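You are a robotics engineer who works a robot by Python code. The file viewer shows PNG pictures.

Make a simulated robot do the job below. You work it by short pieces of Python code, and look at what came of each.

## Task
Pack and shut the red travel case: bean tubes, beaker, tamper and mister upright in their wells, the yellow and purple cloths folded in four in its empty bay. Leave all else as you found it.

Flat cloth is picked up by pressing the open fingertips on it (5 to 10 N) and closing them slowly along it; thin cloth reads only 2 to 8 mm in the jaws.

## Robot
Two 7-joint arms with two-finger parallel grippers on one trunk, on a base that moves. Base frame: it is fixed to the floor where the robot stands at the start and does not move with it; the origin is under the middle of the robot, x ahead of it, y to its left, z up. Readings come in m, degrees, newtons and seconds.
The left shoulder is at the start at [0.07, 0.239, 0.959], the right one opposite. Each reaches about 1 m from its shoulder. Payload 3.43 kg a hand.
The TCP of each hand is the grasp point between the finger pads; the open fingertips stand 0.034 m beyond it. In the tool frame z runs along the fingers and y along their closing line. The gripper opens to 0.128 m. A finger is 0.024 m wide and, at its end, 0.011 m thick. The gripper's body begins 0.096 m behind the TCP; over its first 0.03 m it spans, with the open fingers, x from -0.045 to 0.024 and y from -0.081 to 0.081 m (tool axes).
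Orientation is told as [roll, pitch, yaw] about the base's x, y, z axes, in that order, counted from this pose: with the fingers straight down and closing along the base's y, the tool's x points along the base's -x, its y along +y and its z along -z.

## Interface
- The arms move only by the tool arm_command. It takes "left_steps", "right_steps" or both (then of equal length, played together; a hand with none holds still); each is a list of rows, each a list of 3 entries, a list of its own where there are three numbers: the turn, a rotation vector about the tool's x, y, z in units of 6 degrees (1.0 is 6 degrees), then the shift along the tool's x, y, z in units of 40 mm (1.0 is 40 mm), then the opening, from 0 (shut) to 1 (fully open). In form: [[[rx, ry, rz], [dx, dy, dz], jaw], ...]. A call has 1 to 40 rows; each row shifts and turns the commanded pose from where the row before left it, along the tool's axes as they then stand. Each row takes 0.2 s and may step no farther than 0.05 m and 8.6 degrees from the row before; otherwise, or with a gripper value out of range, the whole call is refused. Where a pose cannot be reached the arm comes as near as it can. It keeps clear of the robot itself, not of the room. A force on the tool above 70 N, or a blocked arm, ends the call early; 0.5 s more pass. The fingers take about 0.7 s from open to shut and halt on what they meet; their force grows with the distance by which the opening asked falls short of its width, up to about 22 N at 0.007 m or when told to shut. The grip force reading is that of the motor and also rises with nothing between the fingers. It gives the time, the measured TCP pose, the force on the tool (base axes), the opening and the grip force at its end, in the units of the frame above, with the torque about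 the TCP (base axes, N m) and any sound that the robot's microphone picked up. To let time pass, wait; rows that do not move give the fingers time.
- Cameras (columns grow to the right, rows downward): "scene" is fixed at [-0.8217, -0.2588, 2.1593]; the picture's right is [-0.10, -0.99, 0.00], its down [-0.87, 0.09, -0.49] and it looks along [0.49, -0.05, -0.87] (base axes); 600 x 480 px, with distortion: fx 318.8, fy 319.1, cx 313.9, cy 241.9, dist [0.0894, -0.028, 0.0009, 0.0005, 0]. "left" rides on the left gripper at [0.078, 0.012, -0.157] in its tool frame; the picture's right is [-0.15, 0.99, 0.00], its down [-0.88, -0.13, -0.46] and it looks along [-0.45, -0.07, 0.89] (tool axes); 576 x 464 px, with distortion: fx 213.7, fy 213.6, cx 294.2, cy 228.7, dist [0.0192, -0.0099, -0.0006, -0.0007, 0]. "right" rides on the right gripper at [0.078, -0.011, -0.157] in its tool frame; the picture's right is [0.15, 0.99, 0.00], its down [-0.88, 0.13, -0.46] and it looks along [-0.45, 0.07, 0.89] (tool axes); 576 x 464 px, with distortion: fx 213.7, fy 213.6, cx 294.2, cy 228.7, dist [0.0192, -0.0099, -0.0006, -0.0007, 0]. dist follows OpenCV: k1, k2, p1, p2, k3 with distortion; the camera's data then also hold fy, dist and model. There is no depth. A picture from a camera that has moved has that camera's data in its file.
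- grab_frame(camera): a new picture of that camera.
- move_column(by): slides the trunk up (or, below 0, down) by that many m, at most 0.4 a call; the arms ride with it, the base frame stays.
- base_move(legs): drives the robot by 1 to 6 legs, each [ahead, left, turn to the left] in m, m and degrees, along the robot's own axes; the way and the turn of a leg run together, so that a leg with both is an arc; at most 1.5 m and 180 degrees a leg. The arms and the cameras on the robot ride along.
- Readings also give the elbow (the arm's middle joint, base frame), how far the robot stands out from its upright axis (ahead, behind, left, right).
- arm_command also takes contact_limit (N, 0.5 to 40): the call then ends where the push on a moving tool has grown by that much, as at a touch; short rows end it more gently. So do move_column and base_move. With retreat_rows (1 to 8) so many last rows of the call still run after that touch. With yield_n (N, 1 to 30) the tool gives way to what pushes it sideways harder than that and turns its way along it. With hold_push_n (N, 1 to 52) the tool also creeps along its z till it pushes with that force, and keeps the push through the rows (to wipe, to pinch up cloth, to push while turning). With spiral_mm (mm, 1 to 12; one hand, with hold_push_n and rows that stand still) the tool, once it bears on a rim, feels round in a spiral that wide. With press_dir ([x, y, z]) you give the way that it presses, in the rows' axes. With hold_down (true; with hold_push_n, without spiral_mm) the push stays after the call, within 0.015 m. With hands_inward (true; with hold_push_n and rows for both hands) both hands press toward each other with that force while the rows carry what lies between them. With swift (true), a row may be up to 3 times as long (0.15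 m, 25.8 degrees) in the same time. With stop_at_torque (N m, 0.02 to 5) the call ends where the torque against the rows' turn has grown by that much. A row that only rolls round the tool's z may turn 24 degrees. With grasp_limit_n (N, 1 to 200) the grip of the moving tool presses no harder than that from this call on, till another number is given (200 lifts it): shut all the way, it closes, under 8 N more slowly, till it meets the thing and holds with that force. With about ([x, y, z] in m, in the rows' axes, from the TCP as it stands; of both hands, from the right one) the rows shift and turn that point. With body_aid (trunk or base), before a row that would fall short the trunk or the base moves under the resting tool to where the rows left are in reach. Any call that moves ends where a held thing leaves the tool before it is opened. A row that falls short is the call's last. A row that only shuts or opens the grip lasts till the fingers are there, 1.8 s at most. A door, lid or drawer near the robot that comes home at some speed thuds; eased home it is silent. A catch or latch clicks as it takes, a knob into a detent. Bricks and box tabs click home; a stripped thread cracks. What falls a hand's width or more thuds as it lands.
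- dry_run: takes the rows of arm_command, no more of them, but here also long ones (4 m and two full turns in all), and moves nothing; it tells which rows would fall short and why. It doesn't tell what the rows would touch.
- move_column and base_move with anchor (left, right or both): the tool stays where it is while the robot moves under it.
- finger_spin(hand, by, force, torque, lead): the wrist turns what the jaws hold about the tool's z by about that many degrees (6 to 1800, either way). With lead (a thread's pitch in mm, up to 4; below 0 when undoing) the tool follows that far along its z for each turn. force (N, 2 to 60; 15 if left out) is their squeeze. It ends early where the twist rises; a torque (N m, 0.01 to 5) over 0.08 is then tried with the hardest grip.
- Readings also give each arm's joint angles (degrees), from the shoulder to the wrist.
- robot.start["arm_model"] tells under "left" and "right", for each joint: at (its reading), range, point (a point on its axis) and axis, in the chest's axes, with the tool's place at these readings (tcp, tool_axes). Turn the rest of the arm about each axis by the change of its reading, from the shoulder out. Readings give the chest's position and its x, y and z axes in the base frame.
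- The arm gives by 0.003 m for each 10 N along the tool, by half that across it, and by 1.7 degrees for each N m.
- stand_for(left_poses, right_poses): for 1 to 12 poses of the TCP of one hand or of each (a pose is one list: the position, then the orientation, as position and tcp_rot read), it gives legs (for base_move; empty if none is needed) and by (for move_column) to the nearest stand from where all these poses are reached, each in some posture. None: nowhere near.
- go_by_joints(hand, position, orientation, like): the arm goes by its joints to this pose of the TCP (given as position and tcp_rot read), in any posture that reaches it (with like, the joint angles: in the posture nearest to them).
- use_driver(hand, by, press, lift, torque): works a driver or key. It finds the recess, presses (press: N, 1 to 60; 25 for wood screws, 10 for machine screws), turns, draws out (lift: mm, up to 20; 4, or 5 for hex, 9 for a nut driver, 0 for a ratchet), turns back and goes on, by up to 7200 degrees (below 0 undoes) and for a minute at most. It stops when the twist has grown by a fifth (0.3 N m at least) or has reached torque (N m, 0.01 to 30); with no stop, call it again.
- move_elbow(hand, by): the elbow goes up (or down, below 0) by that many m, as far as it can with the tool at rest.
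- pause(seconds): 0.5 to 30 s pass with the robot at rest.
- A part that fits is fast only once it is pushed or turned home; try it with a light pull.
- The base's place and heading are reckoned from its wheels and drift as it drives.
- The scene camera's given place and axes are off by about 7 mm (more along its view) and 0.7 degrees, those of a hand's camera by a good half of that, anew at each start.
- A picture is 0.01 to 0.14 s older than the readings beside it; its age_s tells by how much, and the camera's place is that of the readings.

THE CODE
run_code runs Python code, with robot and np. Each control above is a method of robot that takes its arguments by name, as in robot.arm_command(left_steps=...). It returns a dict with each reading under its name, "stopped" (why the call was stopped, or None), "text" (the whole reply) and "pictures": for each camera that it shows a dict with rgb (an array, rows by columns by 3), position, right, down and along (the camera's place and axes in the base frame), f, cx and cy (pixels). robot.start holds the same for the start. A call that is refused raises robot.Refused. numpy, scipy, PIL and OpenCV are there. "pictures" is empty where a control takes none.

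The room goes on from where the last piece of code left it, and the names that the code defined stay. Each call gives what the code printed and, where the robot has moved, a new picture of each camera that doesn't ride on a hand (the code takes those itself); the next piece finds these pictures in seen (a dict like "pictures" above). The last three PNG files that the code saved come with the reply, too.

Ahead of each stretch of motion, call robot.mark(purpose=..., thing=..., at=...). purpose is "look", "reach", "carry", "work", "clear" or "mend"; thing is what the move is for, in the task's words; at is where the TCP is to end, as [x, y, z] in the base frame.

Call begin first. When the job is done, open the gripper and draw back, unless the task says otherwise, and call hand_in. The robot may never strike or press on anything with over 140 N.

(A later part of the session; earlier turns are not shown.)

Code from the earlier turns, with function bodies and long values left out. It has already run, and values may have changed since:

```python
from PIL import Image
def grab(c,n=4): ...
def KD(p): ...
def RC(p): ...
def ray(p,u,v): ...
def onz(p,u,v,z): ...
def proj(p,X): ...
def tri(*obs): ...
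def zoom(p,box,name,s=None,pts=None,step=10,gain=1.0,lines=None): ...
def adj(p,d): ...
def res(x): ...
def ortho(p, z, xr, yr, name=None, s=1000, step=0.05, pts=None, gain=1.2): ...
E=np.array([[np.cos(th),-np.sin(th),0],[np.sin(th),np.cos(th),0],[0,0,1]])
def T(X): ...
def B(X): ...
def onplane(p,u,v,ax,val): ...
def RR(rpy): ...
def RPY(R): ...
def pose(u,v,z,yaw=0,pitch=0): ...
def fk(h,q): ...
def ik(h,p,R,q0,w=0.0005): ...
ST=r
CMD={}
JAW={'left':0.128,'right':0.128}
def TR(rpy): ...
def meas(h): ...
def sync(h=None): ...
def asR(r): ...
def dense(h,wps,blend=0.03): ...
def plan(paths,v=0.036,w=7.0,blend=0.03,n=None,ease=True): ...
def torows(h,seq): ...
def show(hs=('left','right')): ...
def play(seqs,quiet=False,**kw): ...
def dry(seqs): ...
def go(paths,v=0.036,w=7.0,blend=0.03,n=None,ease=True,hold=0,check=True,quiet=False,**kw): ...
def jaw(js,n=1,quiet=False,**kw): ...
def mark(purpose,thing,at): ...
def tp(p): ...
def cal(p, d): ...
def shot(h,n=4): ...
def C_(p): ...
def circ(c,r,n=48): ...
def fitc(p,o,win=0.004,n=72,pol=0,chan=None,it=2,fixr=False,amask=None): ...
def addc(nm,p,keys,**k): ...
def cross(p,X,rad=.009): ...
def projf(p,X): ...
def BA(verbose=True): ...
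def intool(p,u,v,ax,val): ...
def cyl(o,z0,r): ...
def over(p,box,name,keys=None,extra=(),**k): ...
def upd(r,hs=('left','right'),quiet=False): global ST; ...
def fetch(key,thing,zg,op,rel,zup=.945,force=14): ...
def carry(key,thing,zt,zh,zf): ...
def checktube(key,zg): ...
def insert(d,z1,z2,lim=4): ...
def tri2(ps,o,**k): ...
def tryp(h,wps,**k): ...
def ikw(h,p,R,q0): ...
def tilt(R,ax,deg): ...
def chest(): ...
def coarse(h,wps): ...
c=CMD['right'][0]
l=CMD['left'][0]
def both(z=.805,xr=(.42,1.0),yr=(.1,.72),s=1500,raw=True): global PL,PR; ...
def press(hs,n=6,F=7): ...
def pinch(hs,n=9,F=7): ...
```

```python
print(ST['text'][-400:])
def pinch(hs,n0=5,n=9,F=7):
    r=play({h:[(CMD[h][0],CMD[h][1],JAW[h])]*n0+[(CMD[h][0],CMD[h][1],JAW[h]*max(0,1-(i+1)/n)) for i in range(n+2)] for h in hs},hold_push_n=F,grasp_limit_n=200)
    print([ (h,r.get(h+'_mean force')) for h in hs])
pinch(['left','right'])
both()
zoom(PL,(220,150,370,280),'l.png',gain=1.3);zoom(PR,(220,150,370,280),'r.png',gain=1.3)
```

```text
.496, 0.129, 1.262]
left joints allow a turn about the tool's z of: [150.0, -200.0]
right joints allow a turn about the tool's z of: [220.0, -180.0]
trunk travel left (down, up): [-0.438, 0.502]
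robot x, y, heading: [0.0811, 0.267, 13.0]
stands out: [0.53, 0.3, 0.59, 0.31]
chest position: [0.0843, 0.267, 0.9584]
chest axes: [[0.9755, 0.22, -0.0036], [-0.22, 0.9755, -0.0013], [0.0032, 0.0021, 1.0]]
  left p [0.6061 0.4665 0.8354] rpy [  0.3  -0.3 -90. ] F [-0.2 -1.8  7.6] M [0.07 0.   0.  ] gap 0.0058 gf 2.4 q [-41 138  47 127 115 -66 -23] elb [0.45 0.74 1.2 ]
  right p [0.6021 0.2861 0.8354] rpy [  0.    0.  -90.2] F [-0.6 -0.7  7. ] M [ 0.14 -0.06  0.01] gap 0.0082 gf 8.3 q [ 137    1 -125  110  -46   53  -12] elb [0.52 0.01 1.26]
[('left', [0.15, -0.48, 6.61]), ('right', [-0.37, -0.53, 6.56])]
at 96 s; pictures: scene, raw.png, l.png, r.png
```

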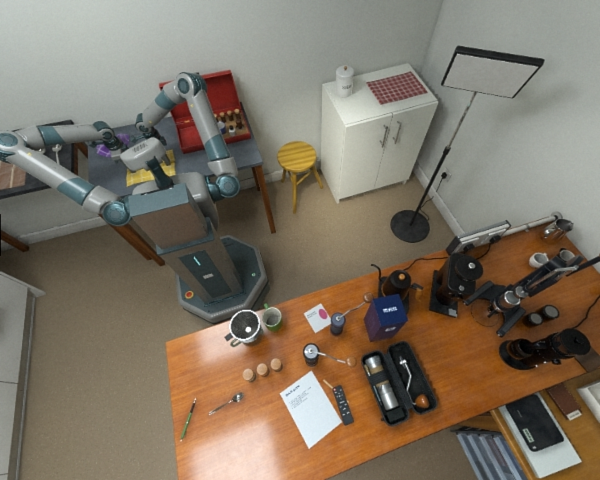

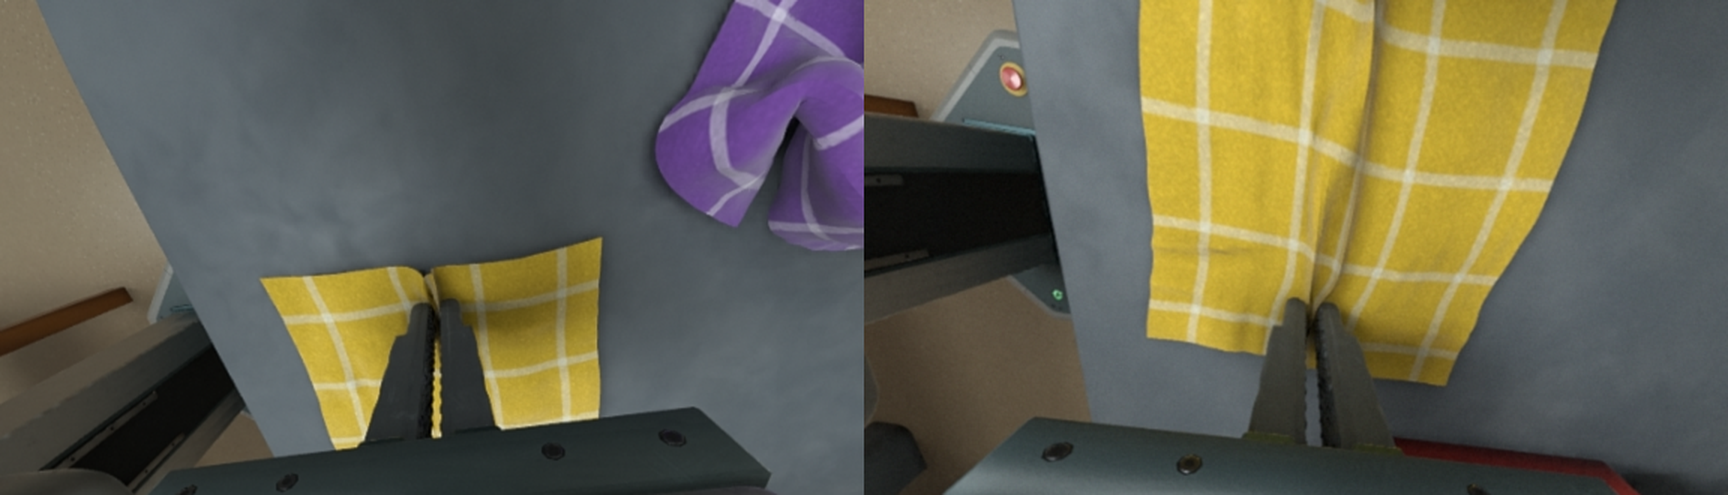

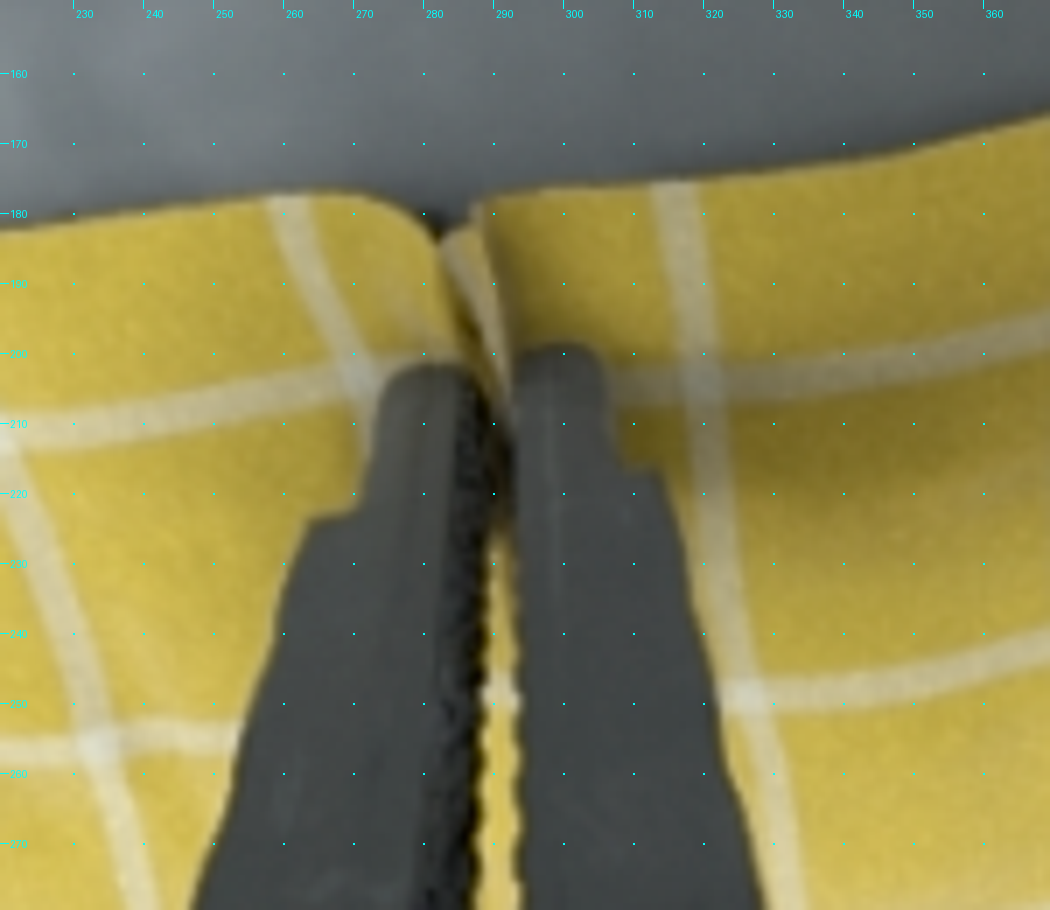

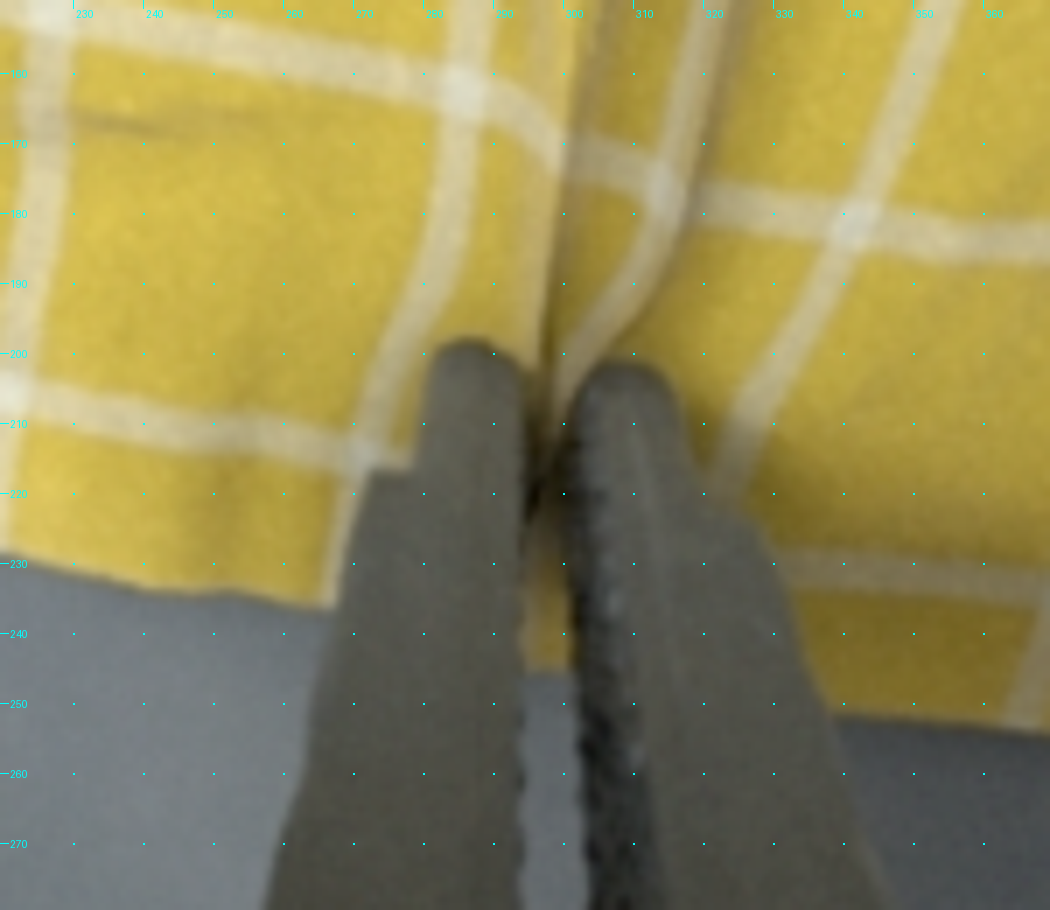

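```python
mark('work','yellow cloth',[.555,.285,.955])
go({'right':[([.598,.285,.88],[0,0,-90]),([.555,.285,.955],)],'left':[([.601,.467,.88],[0,0,-90]),([.555,.467,.955],)]},v=.02)
both()
zoom(PL,(170,100,420,300),'l.png',gain=1.3);zoom(PR,(170,20,420,280),'r.png',gain=1.3)
```

```text
right p [0.5546 0.2844 0.9527] rpy [ -0.1   0.  -90.2] F [ 0.1  1.8 -0.7] M [0.05 0.01 0.  ] gap 0.0082 gf 9.5 q [ 146    6 -115  109  -37   65  -13] elb [ 0.46 -0.02  1.31]
  left p [0.5558 0.4662 0.9531] rpy [ -0.1   0.1 -90. ] F [-0.1 -1.7 -0.5] M [-0.03 -0.04 -0.04] gap 0.0031 gf 22.0 q [-28 136  54 126 131 -78 -26] elb [0.38 0.75 1.24]
at 98 s; pictures: scene, raw.png, l.png, r.png
```

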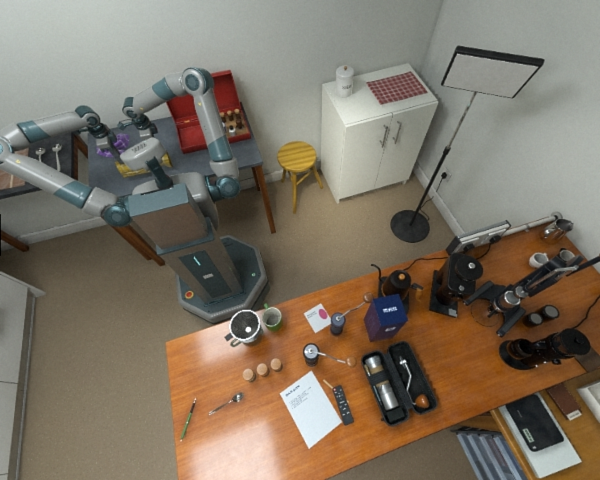

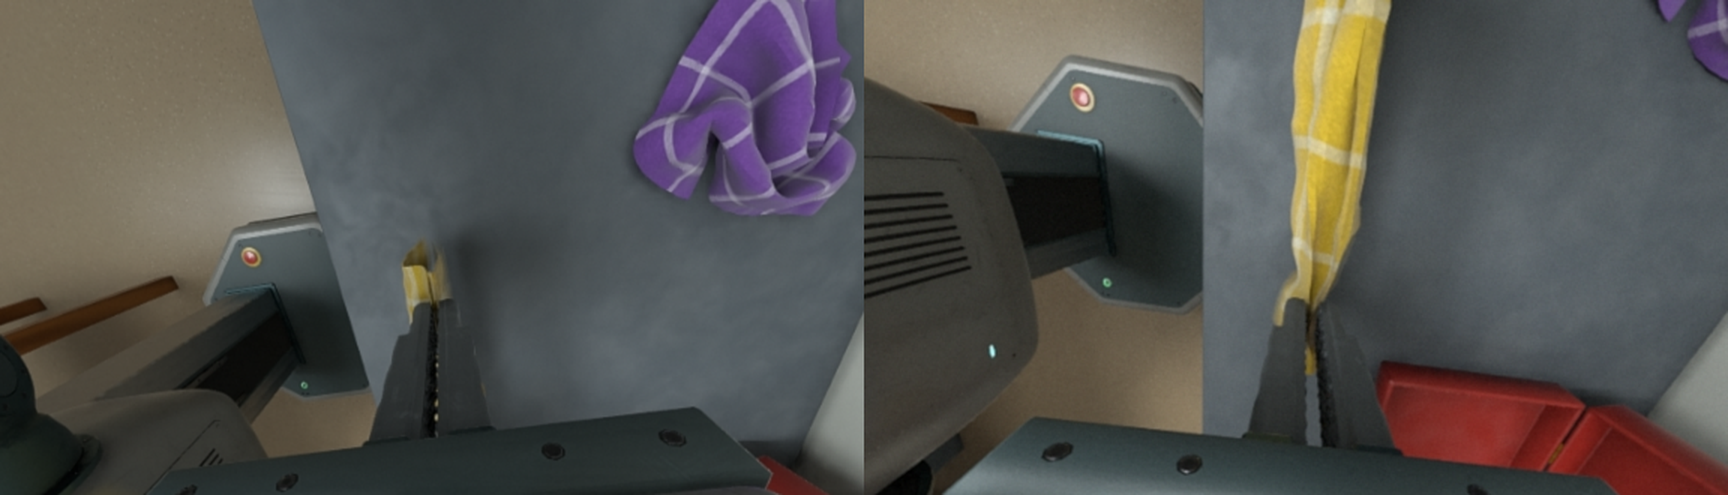

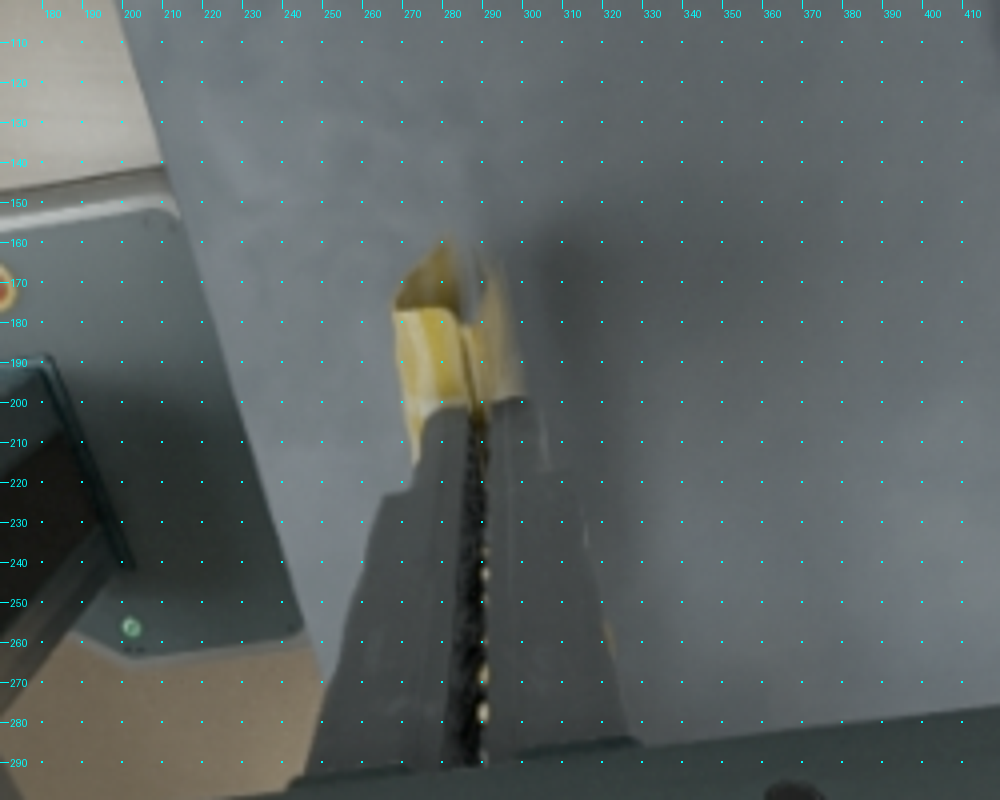

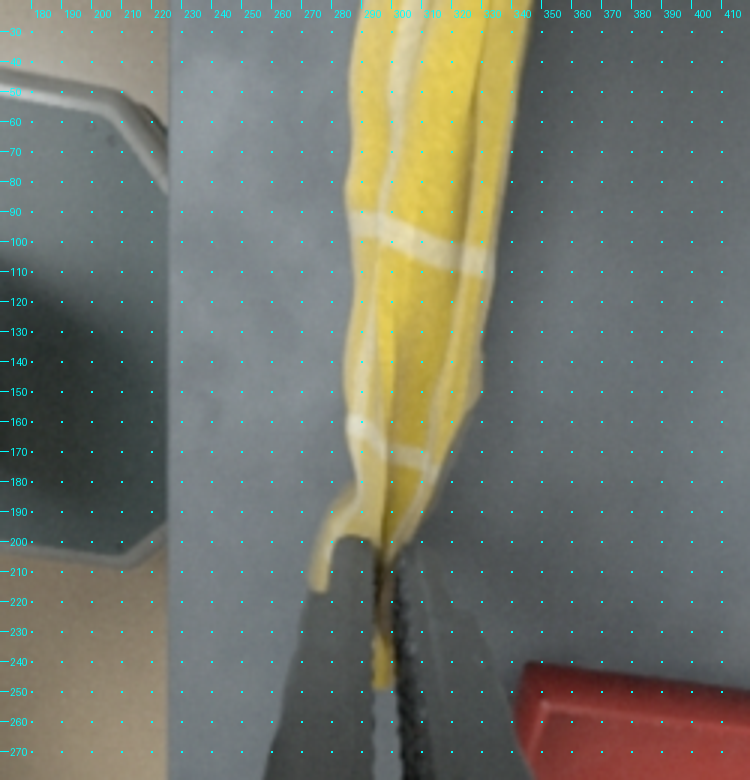

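```python
def tipw(tip,R,j=None):
    R=asR(R); return (np.array(tip,float)-.034*R[:,2],R,j)
def layw(v): return [tipw([.563,v,.902],tilt([0,0,-90],[0,1,0],2)),tipw([.62,v,.86],tilt([0,0,-90],[0,1,0],13)),tipw([.662,v,.824],tilt([0,0,-90],[0,1,0],23)),tipw([.688,v,.817],tilt([0,0,-90],[0,1,0],25))]
mark('work','yellow cloth',layw(.285)[-1][0])
go({'right':layw(.2855),'left':layw(.4665)},v=.018,w=4)
both()
zoom(PL,(130,100,420,300),'l.png',gain=1.3);zoom(PR,(130,20,420,280),'r.png',gain=1.3)
```

```text
right p [0.7019 0.2852 0.8456] rpy [-24.6  -0.1 -89.8] F [-0.2  0.4  1.5] M [ 0.03 -0.2   0.  ] gap 0.0031 gf 21.2 q [ 118    0 -122   71  -32   87  -37] elb [0.59 0.02 1.14]
  left p [0.7023 0.4673 0.8455] rpy [-25.3   0.2 -89.8] F [-0.6  0.2 -0.7] M [-0.09 -0.06  0.03] gap 0.0031 gf 21.8 q [-63 146  61  89 131 -96 -43] elb [0.55 0.69 1.12]
at 101 s; pictures: scene, raw.png, l.png, r.png
```

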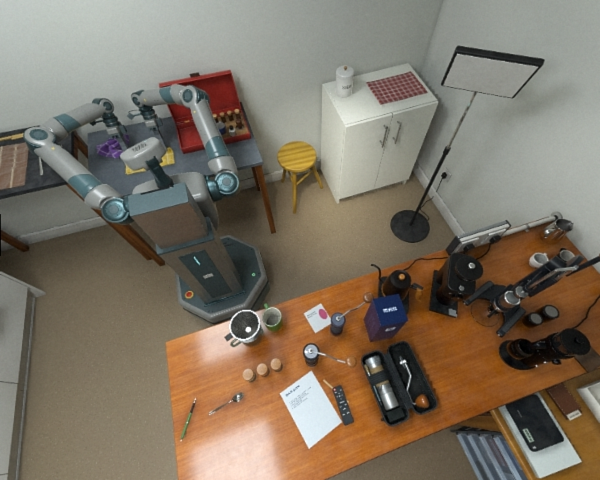

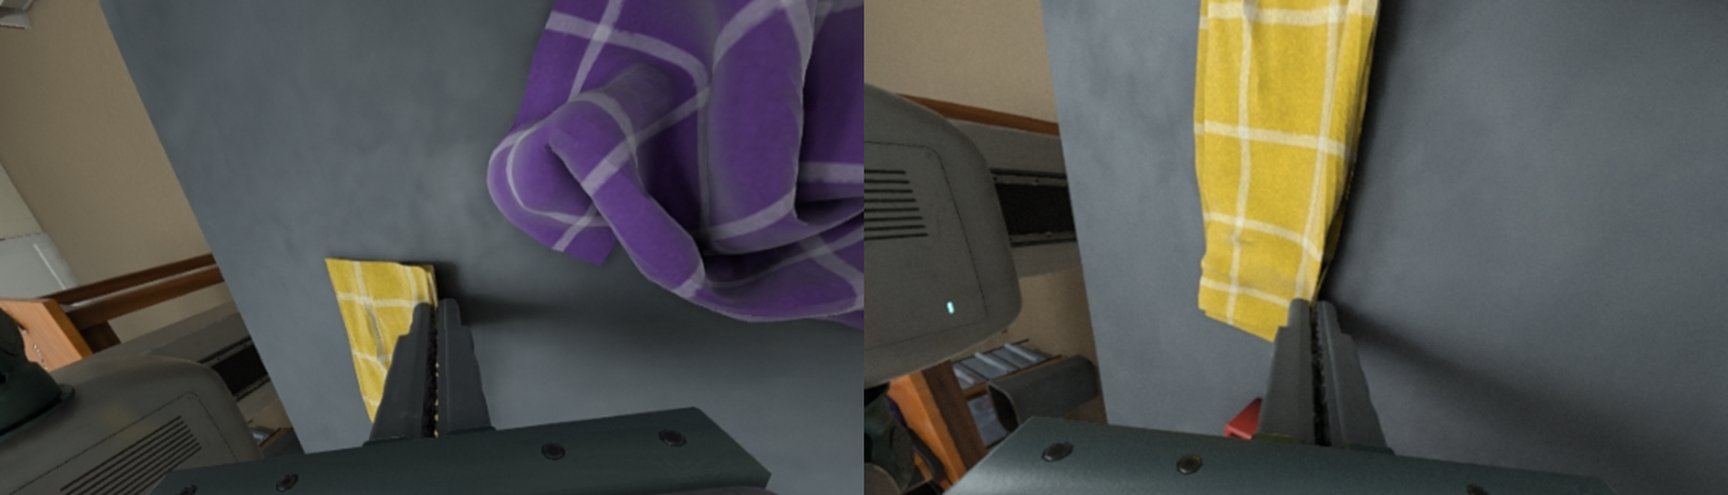

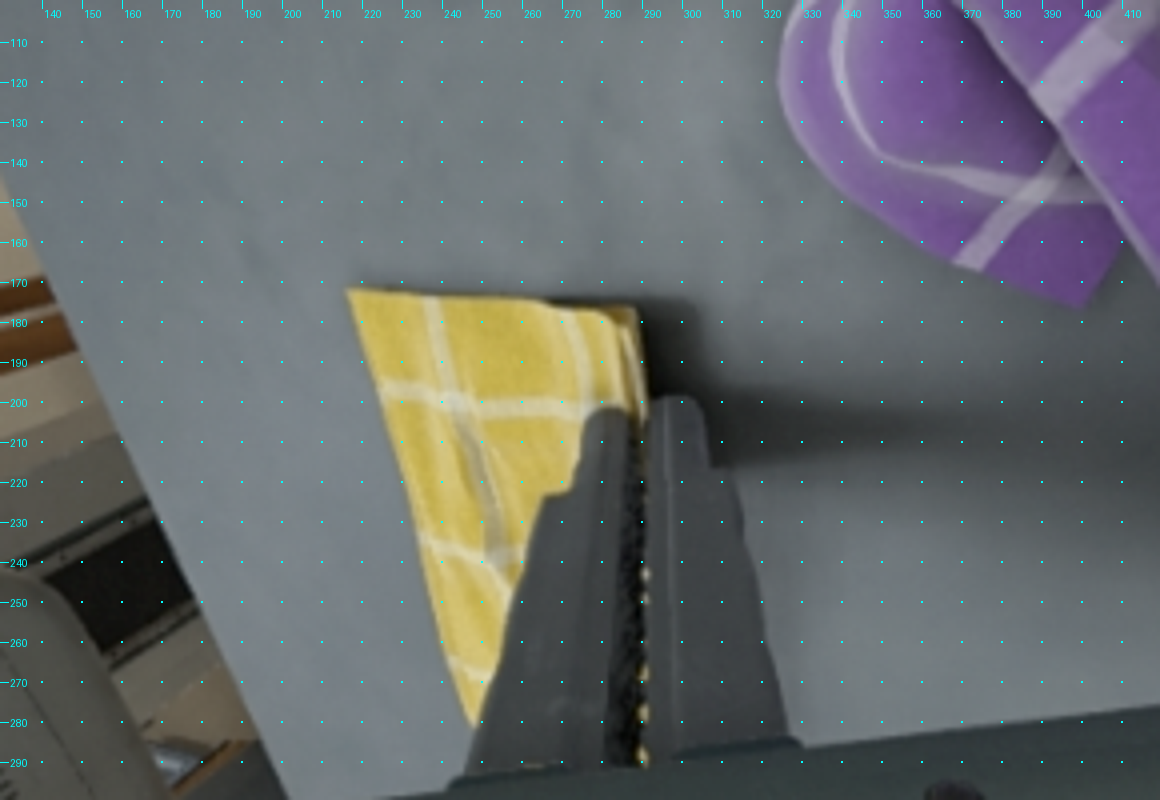

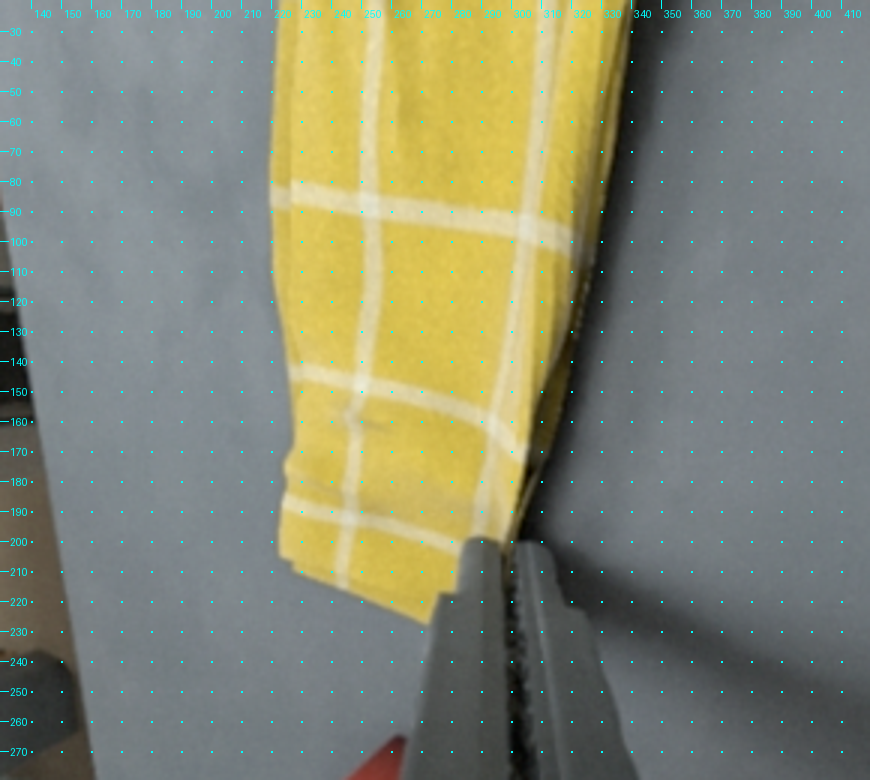

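```python
mark('clear','yellow cloth',[.70,.285,.93])
jaw({'left':.03,'right':.03},n=2,quiet=True)
f=lambda v:[tipw([.70,v,.84],tilt([0,0,-90],[0,1,0],20),.04),([.69,v,.93],[0,0,-90],.05)]
go({'right':f(.2855),'left':f(.4665)},v=.025)
both(xr=(.5,.95),yr=(.15,.7),s=2000)
```

```text
right p [0.6897 0.2844 0.928 ] rpy [ -0.2  -0.2 -89.8] F [ 0.4 -0.1 -0.5] M [0.02 0.07 0.01] gap 0.0493 gf 0.0 q [ 135    3 -121   89  -41   72  -26] elb [ 0.52 -0.    1.25]
  left p [0.691  0.4665 0.9273] rpy [ -0.4   0.4 -89.7] F [-0.2 -0.1 -0.2] M [-0.   -0.06 -0.02] gap 0.0493 gf 0.0 q [-48 140  63 105 120 -86 -33] elb [0.48 0.73 1.18]
at 109 s; pictures: scene, raw.png, l.png, r.png
```

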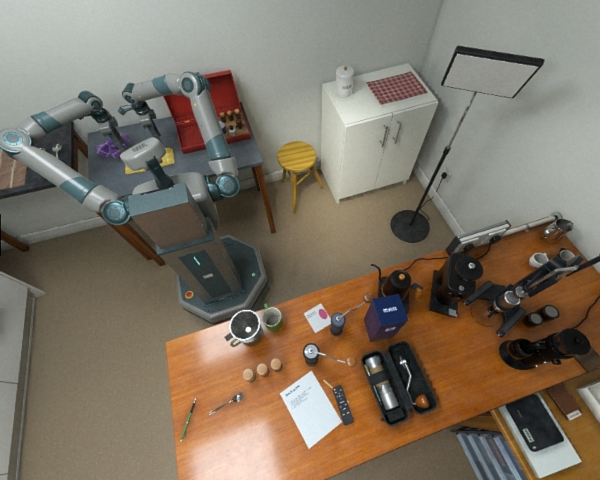

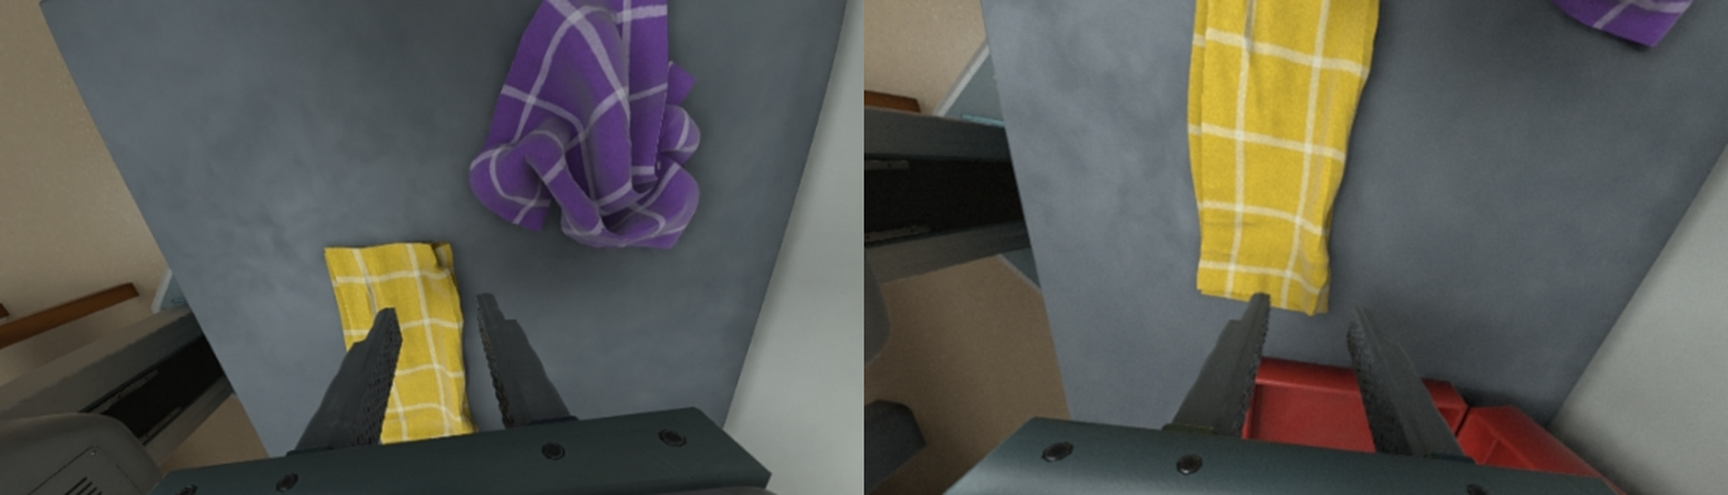

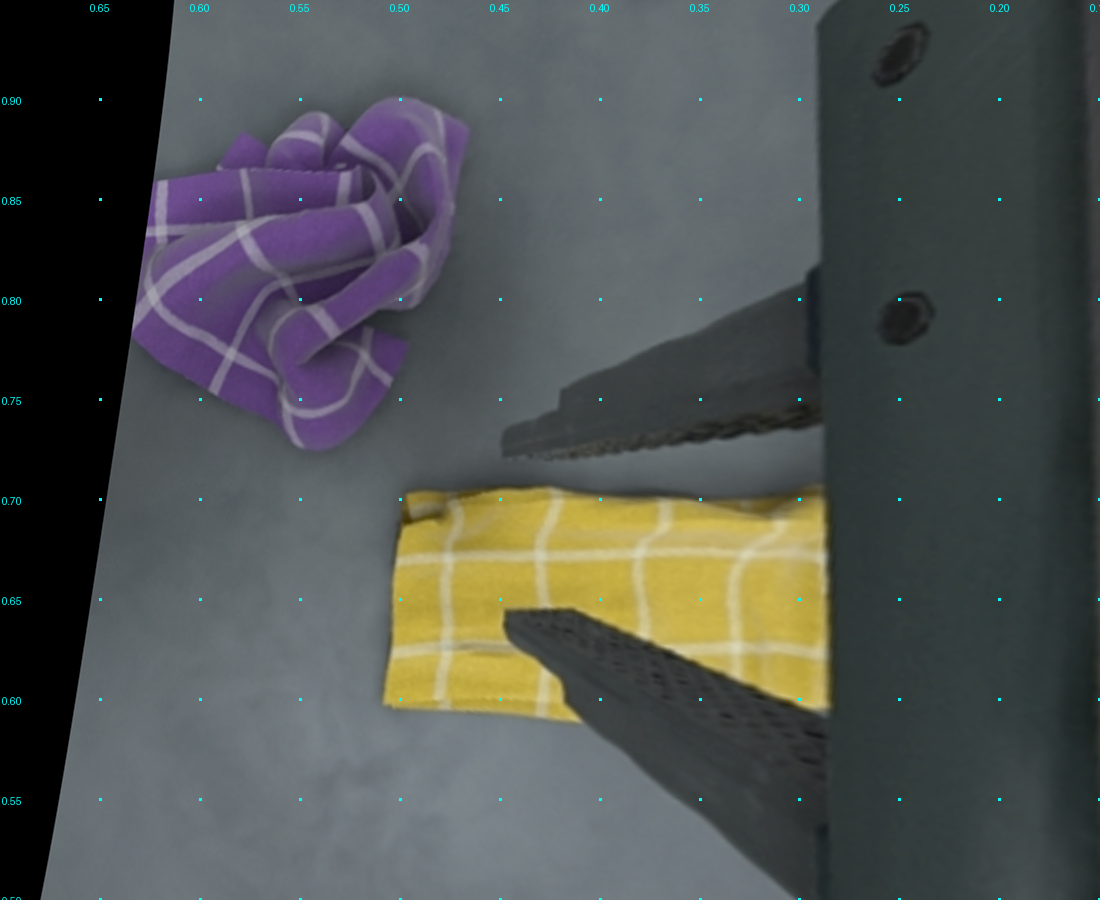

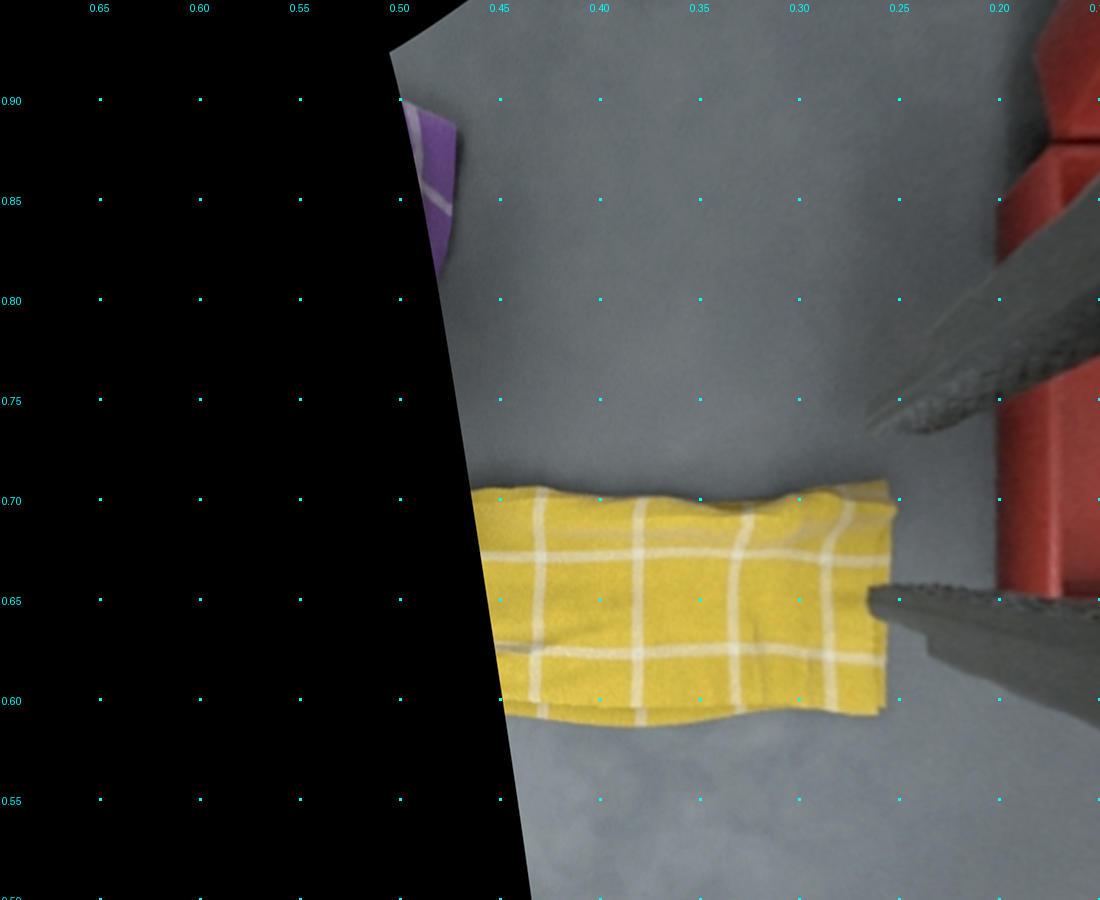

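```python
mark('reach','yellow cloth',[.69,.425,.928])
r=robot.base_move(legs=[[0,0.14,0]]); upd(r); sync()
JAW['left']=JAW['right']=.05
both(xr=(.5,.95),yr=(.2,.72),s=2000); La,Ra=PL,PR
```

```text
left p [0.6924 0.606  0.9274] rpy [ -0.4   0.4 -89.7] F [-0.3  0.2 -0.1] M [-0.02 -0.06 -0.03] gap 0.0493 gf 0.2 q [-48 140  63 105 120 -86 -33] elb [0.48 0.87 1.18]
  right p [0.6906 0.4238 0.928 ] rpy [  0.2   0.  -89.8] F [-0.  -0.2 -0.6] M [ 0.06 -0.01  0.01] gap 0.0493 gf 0.1 q [ 135    4 -121   90  -42   71  -26] elb [0.52 0.14 1.25]
at 111 s; pictures: scene, raw.png, l.png, r.png
```

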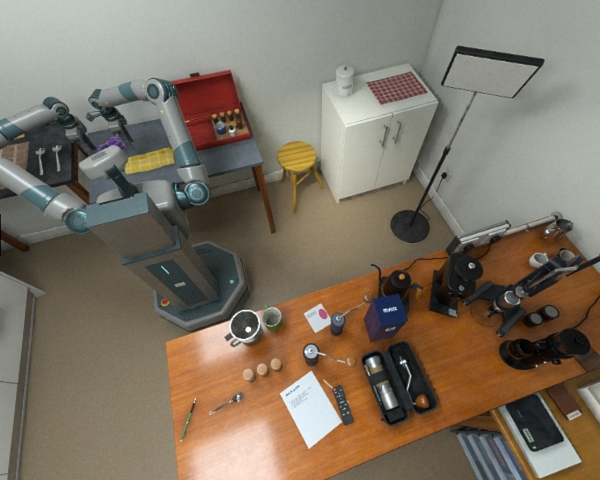

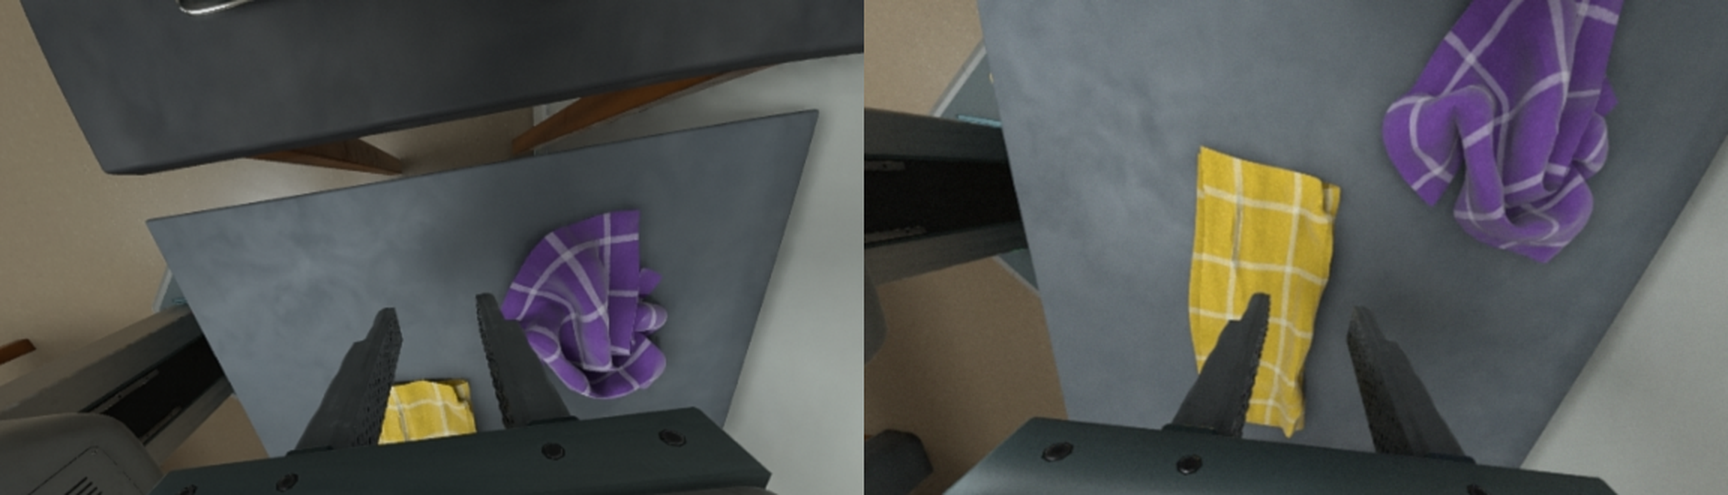

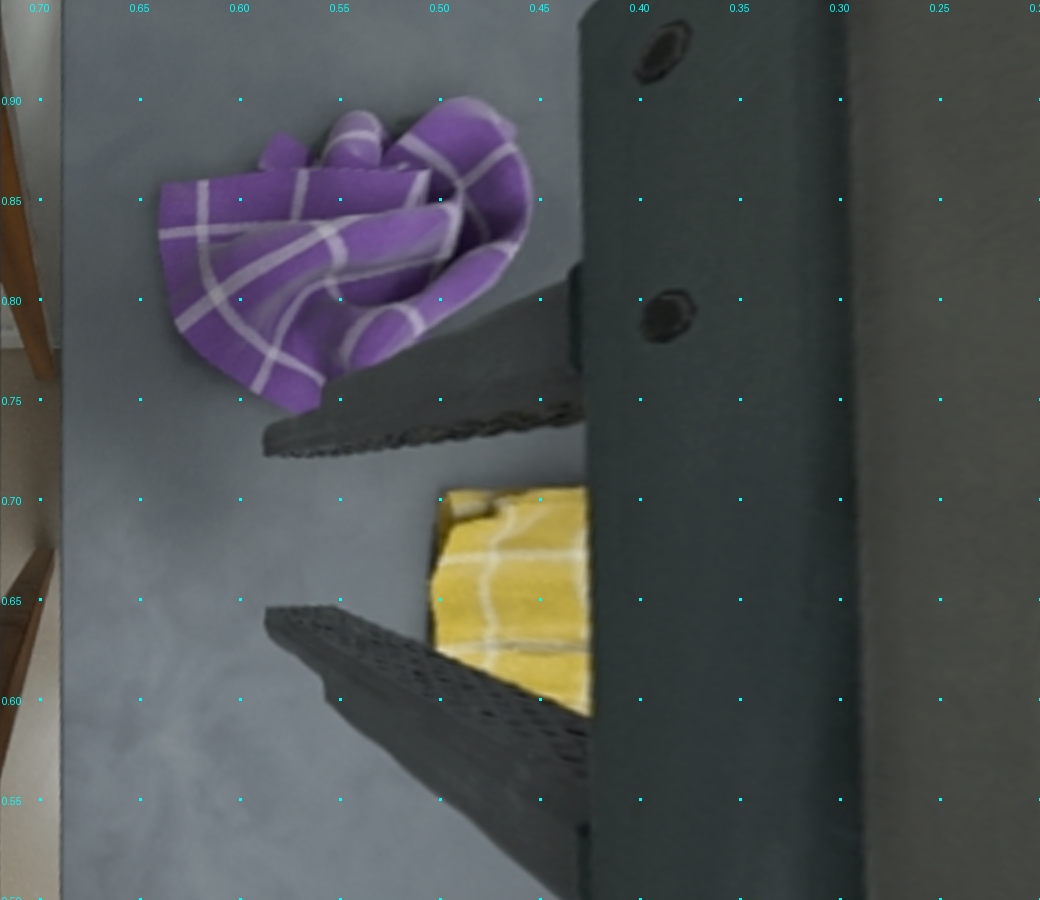

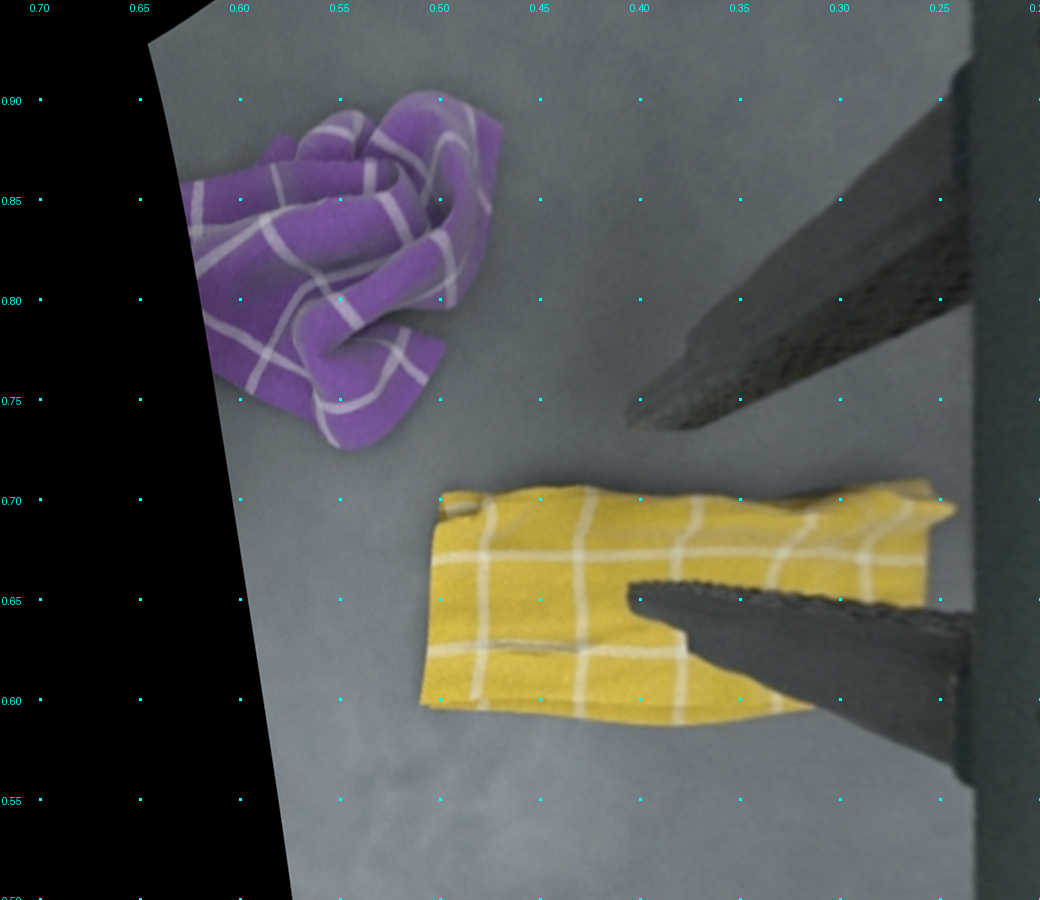

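```python
mark('reach','yellow cloth',[.65,.381,.838])
go({'right':[([.65,.381,.885],[0,0,-10],.054),([.65,.381,.846],[0,0,0],.054)]},blend=.02)
mark('work','yellow cloth',[.65,.381,.836])
pinch(['right'],n0=7,n=9,F=8)
both(xr=(.5,.8),yr=(.2,.56),s=3000)
```

```text
right p [0.6508 0.382  0.8458] rpy [ 0.  -0.1 -0.2] F [0.1 0.2 0.4] M [-0.02  0.05  0.02] gap 0.0524 gf 0.0 q [ 121   14 -109  107  -63   73  -97] elb [0.57 0.06 1.17]
  right p [0.6507 0.3824 0.836 ] rpy [-0.  -0.4 -0.1] F [ 0.1 -1.6  7.7] M [ 0.06 -0.1   0.02] gap 0.0078 gf 7.3 q [ 120   14 -109  107  -64   72  -96] elb [0.58 0.06 1.16]
[('right', [-0.04, -1.2, 7.2])]
at 124 s; pictures: scene, raw.png, l.png, r.png
```

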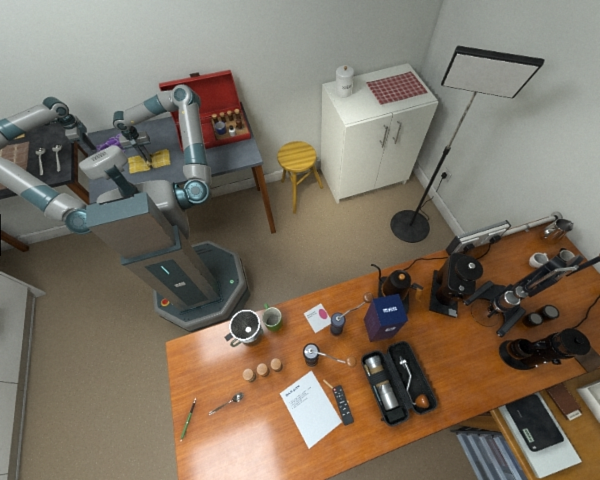

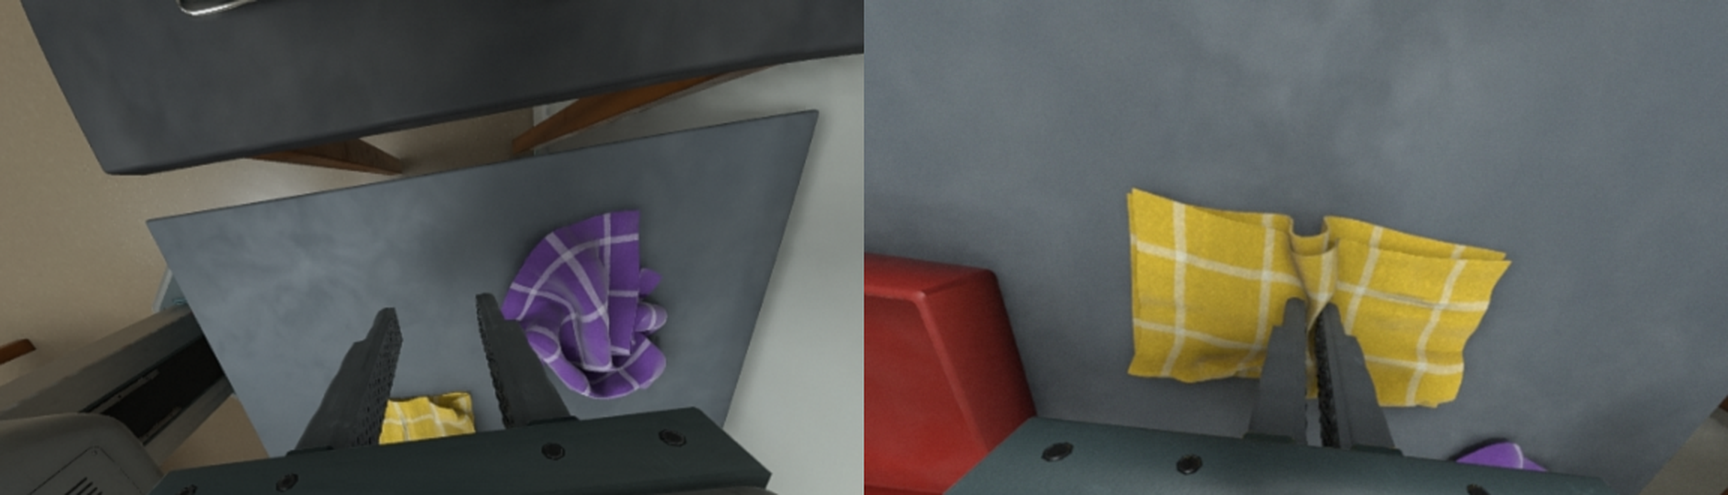

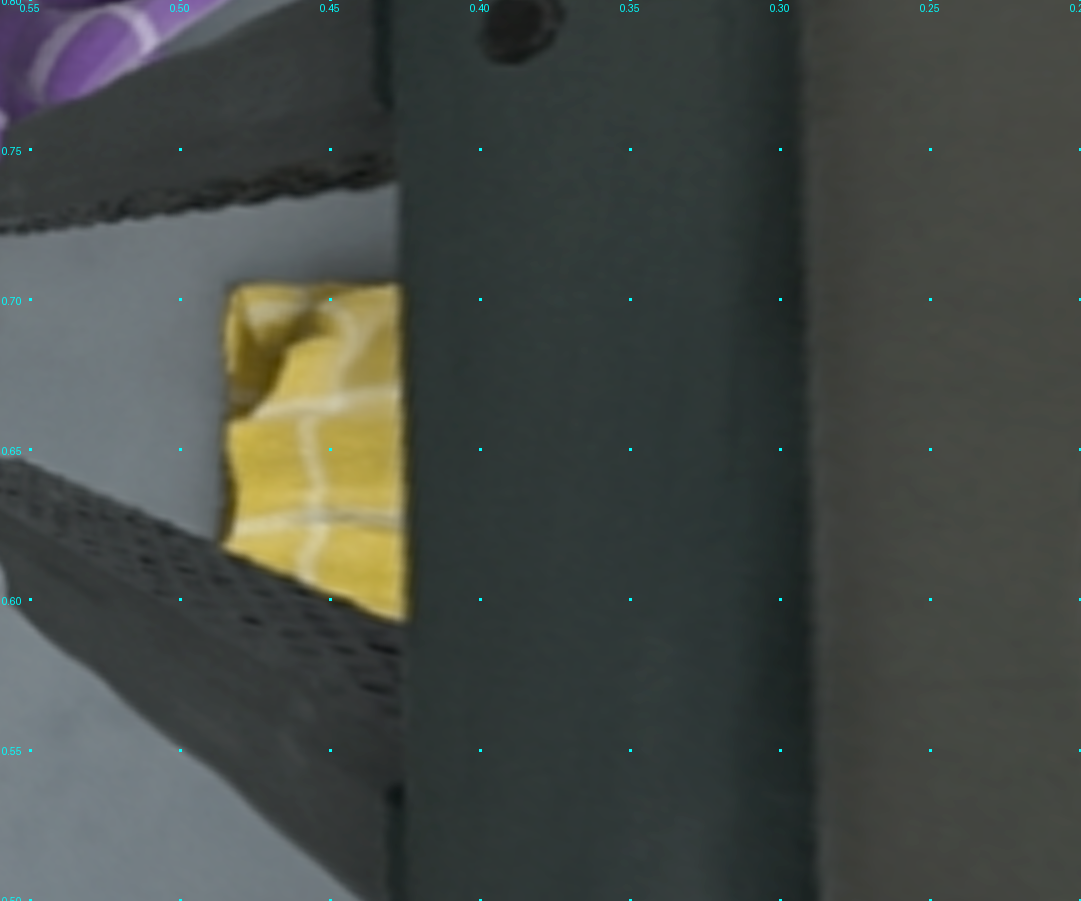

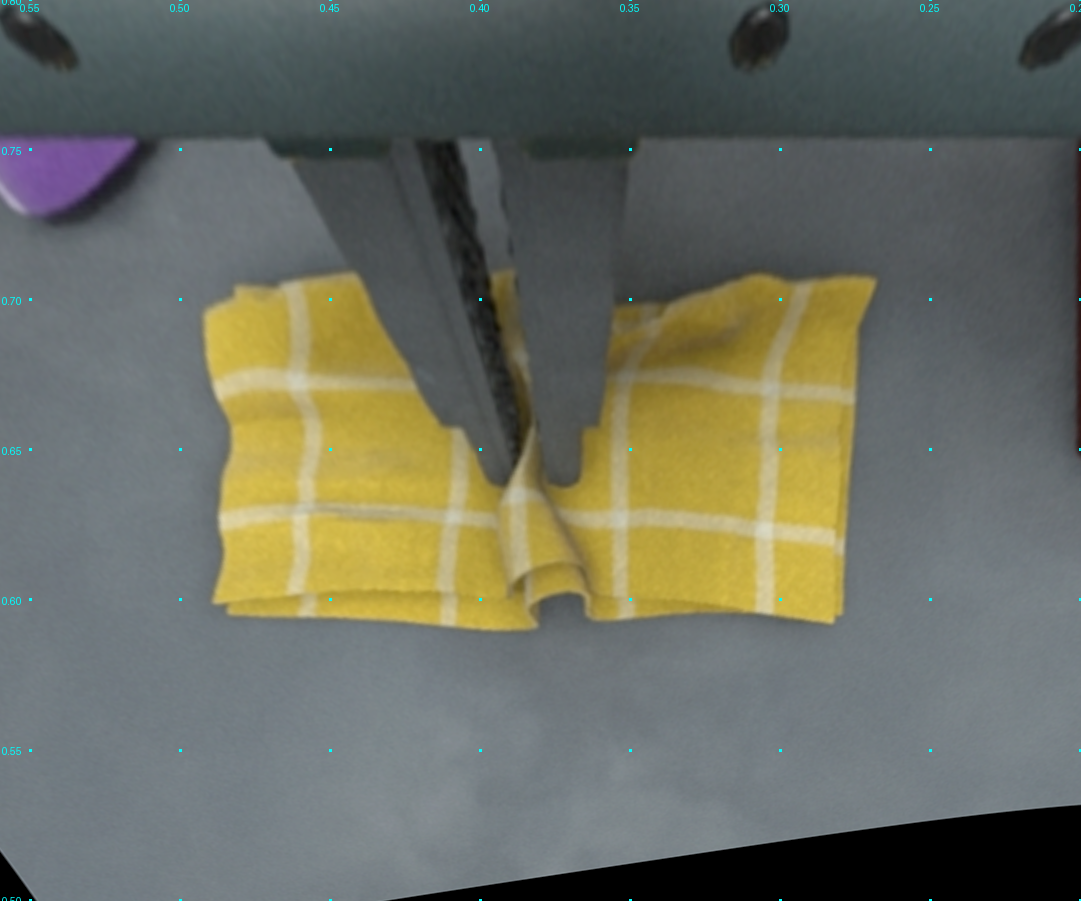

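```python
mark('carry','yellow cloth',[.75,.05,.855])
go({'right':[([.655,.378,.90],[0,0,0]),([.69,.33,1.0],),([.748,.16,1.0],)]},v=.024,blend=.05)
PR=shot('right'); zoom(PR,(170,100,420,300),'r.png',gain=1.3)
S=grab('scene',6); zoom(S,(130,70,260,180),'s.png',gain=1.3)
q=C_(PR); ortho(q,.807,(.6,.9),(-.05,.25),'r2.png',s=3000,step=.02)
```

```text
right p [0.749  0.1592 0.9955] rpy [ 0.1  0.3 -0.1] F [-0.4 -0.2 -0.8] M [ 0.04 -0.05  0.  ] gap 0.0031 gf 22.6 q [ 127   34 -106   87  -60   98 -130] elb [ 0.51 -0.08  1.17]
OFF right [ 0.001  -0.0008 -0.0045]
at 128 s; pictures: scene, r.png, s.png, r2.png
```

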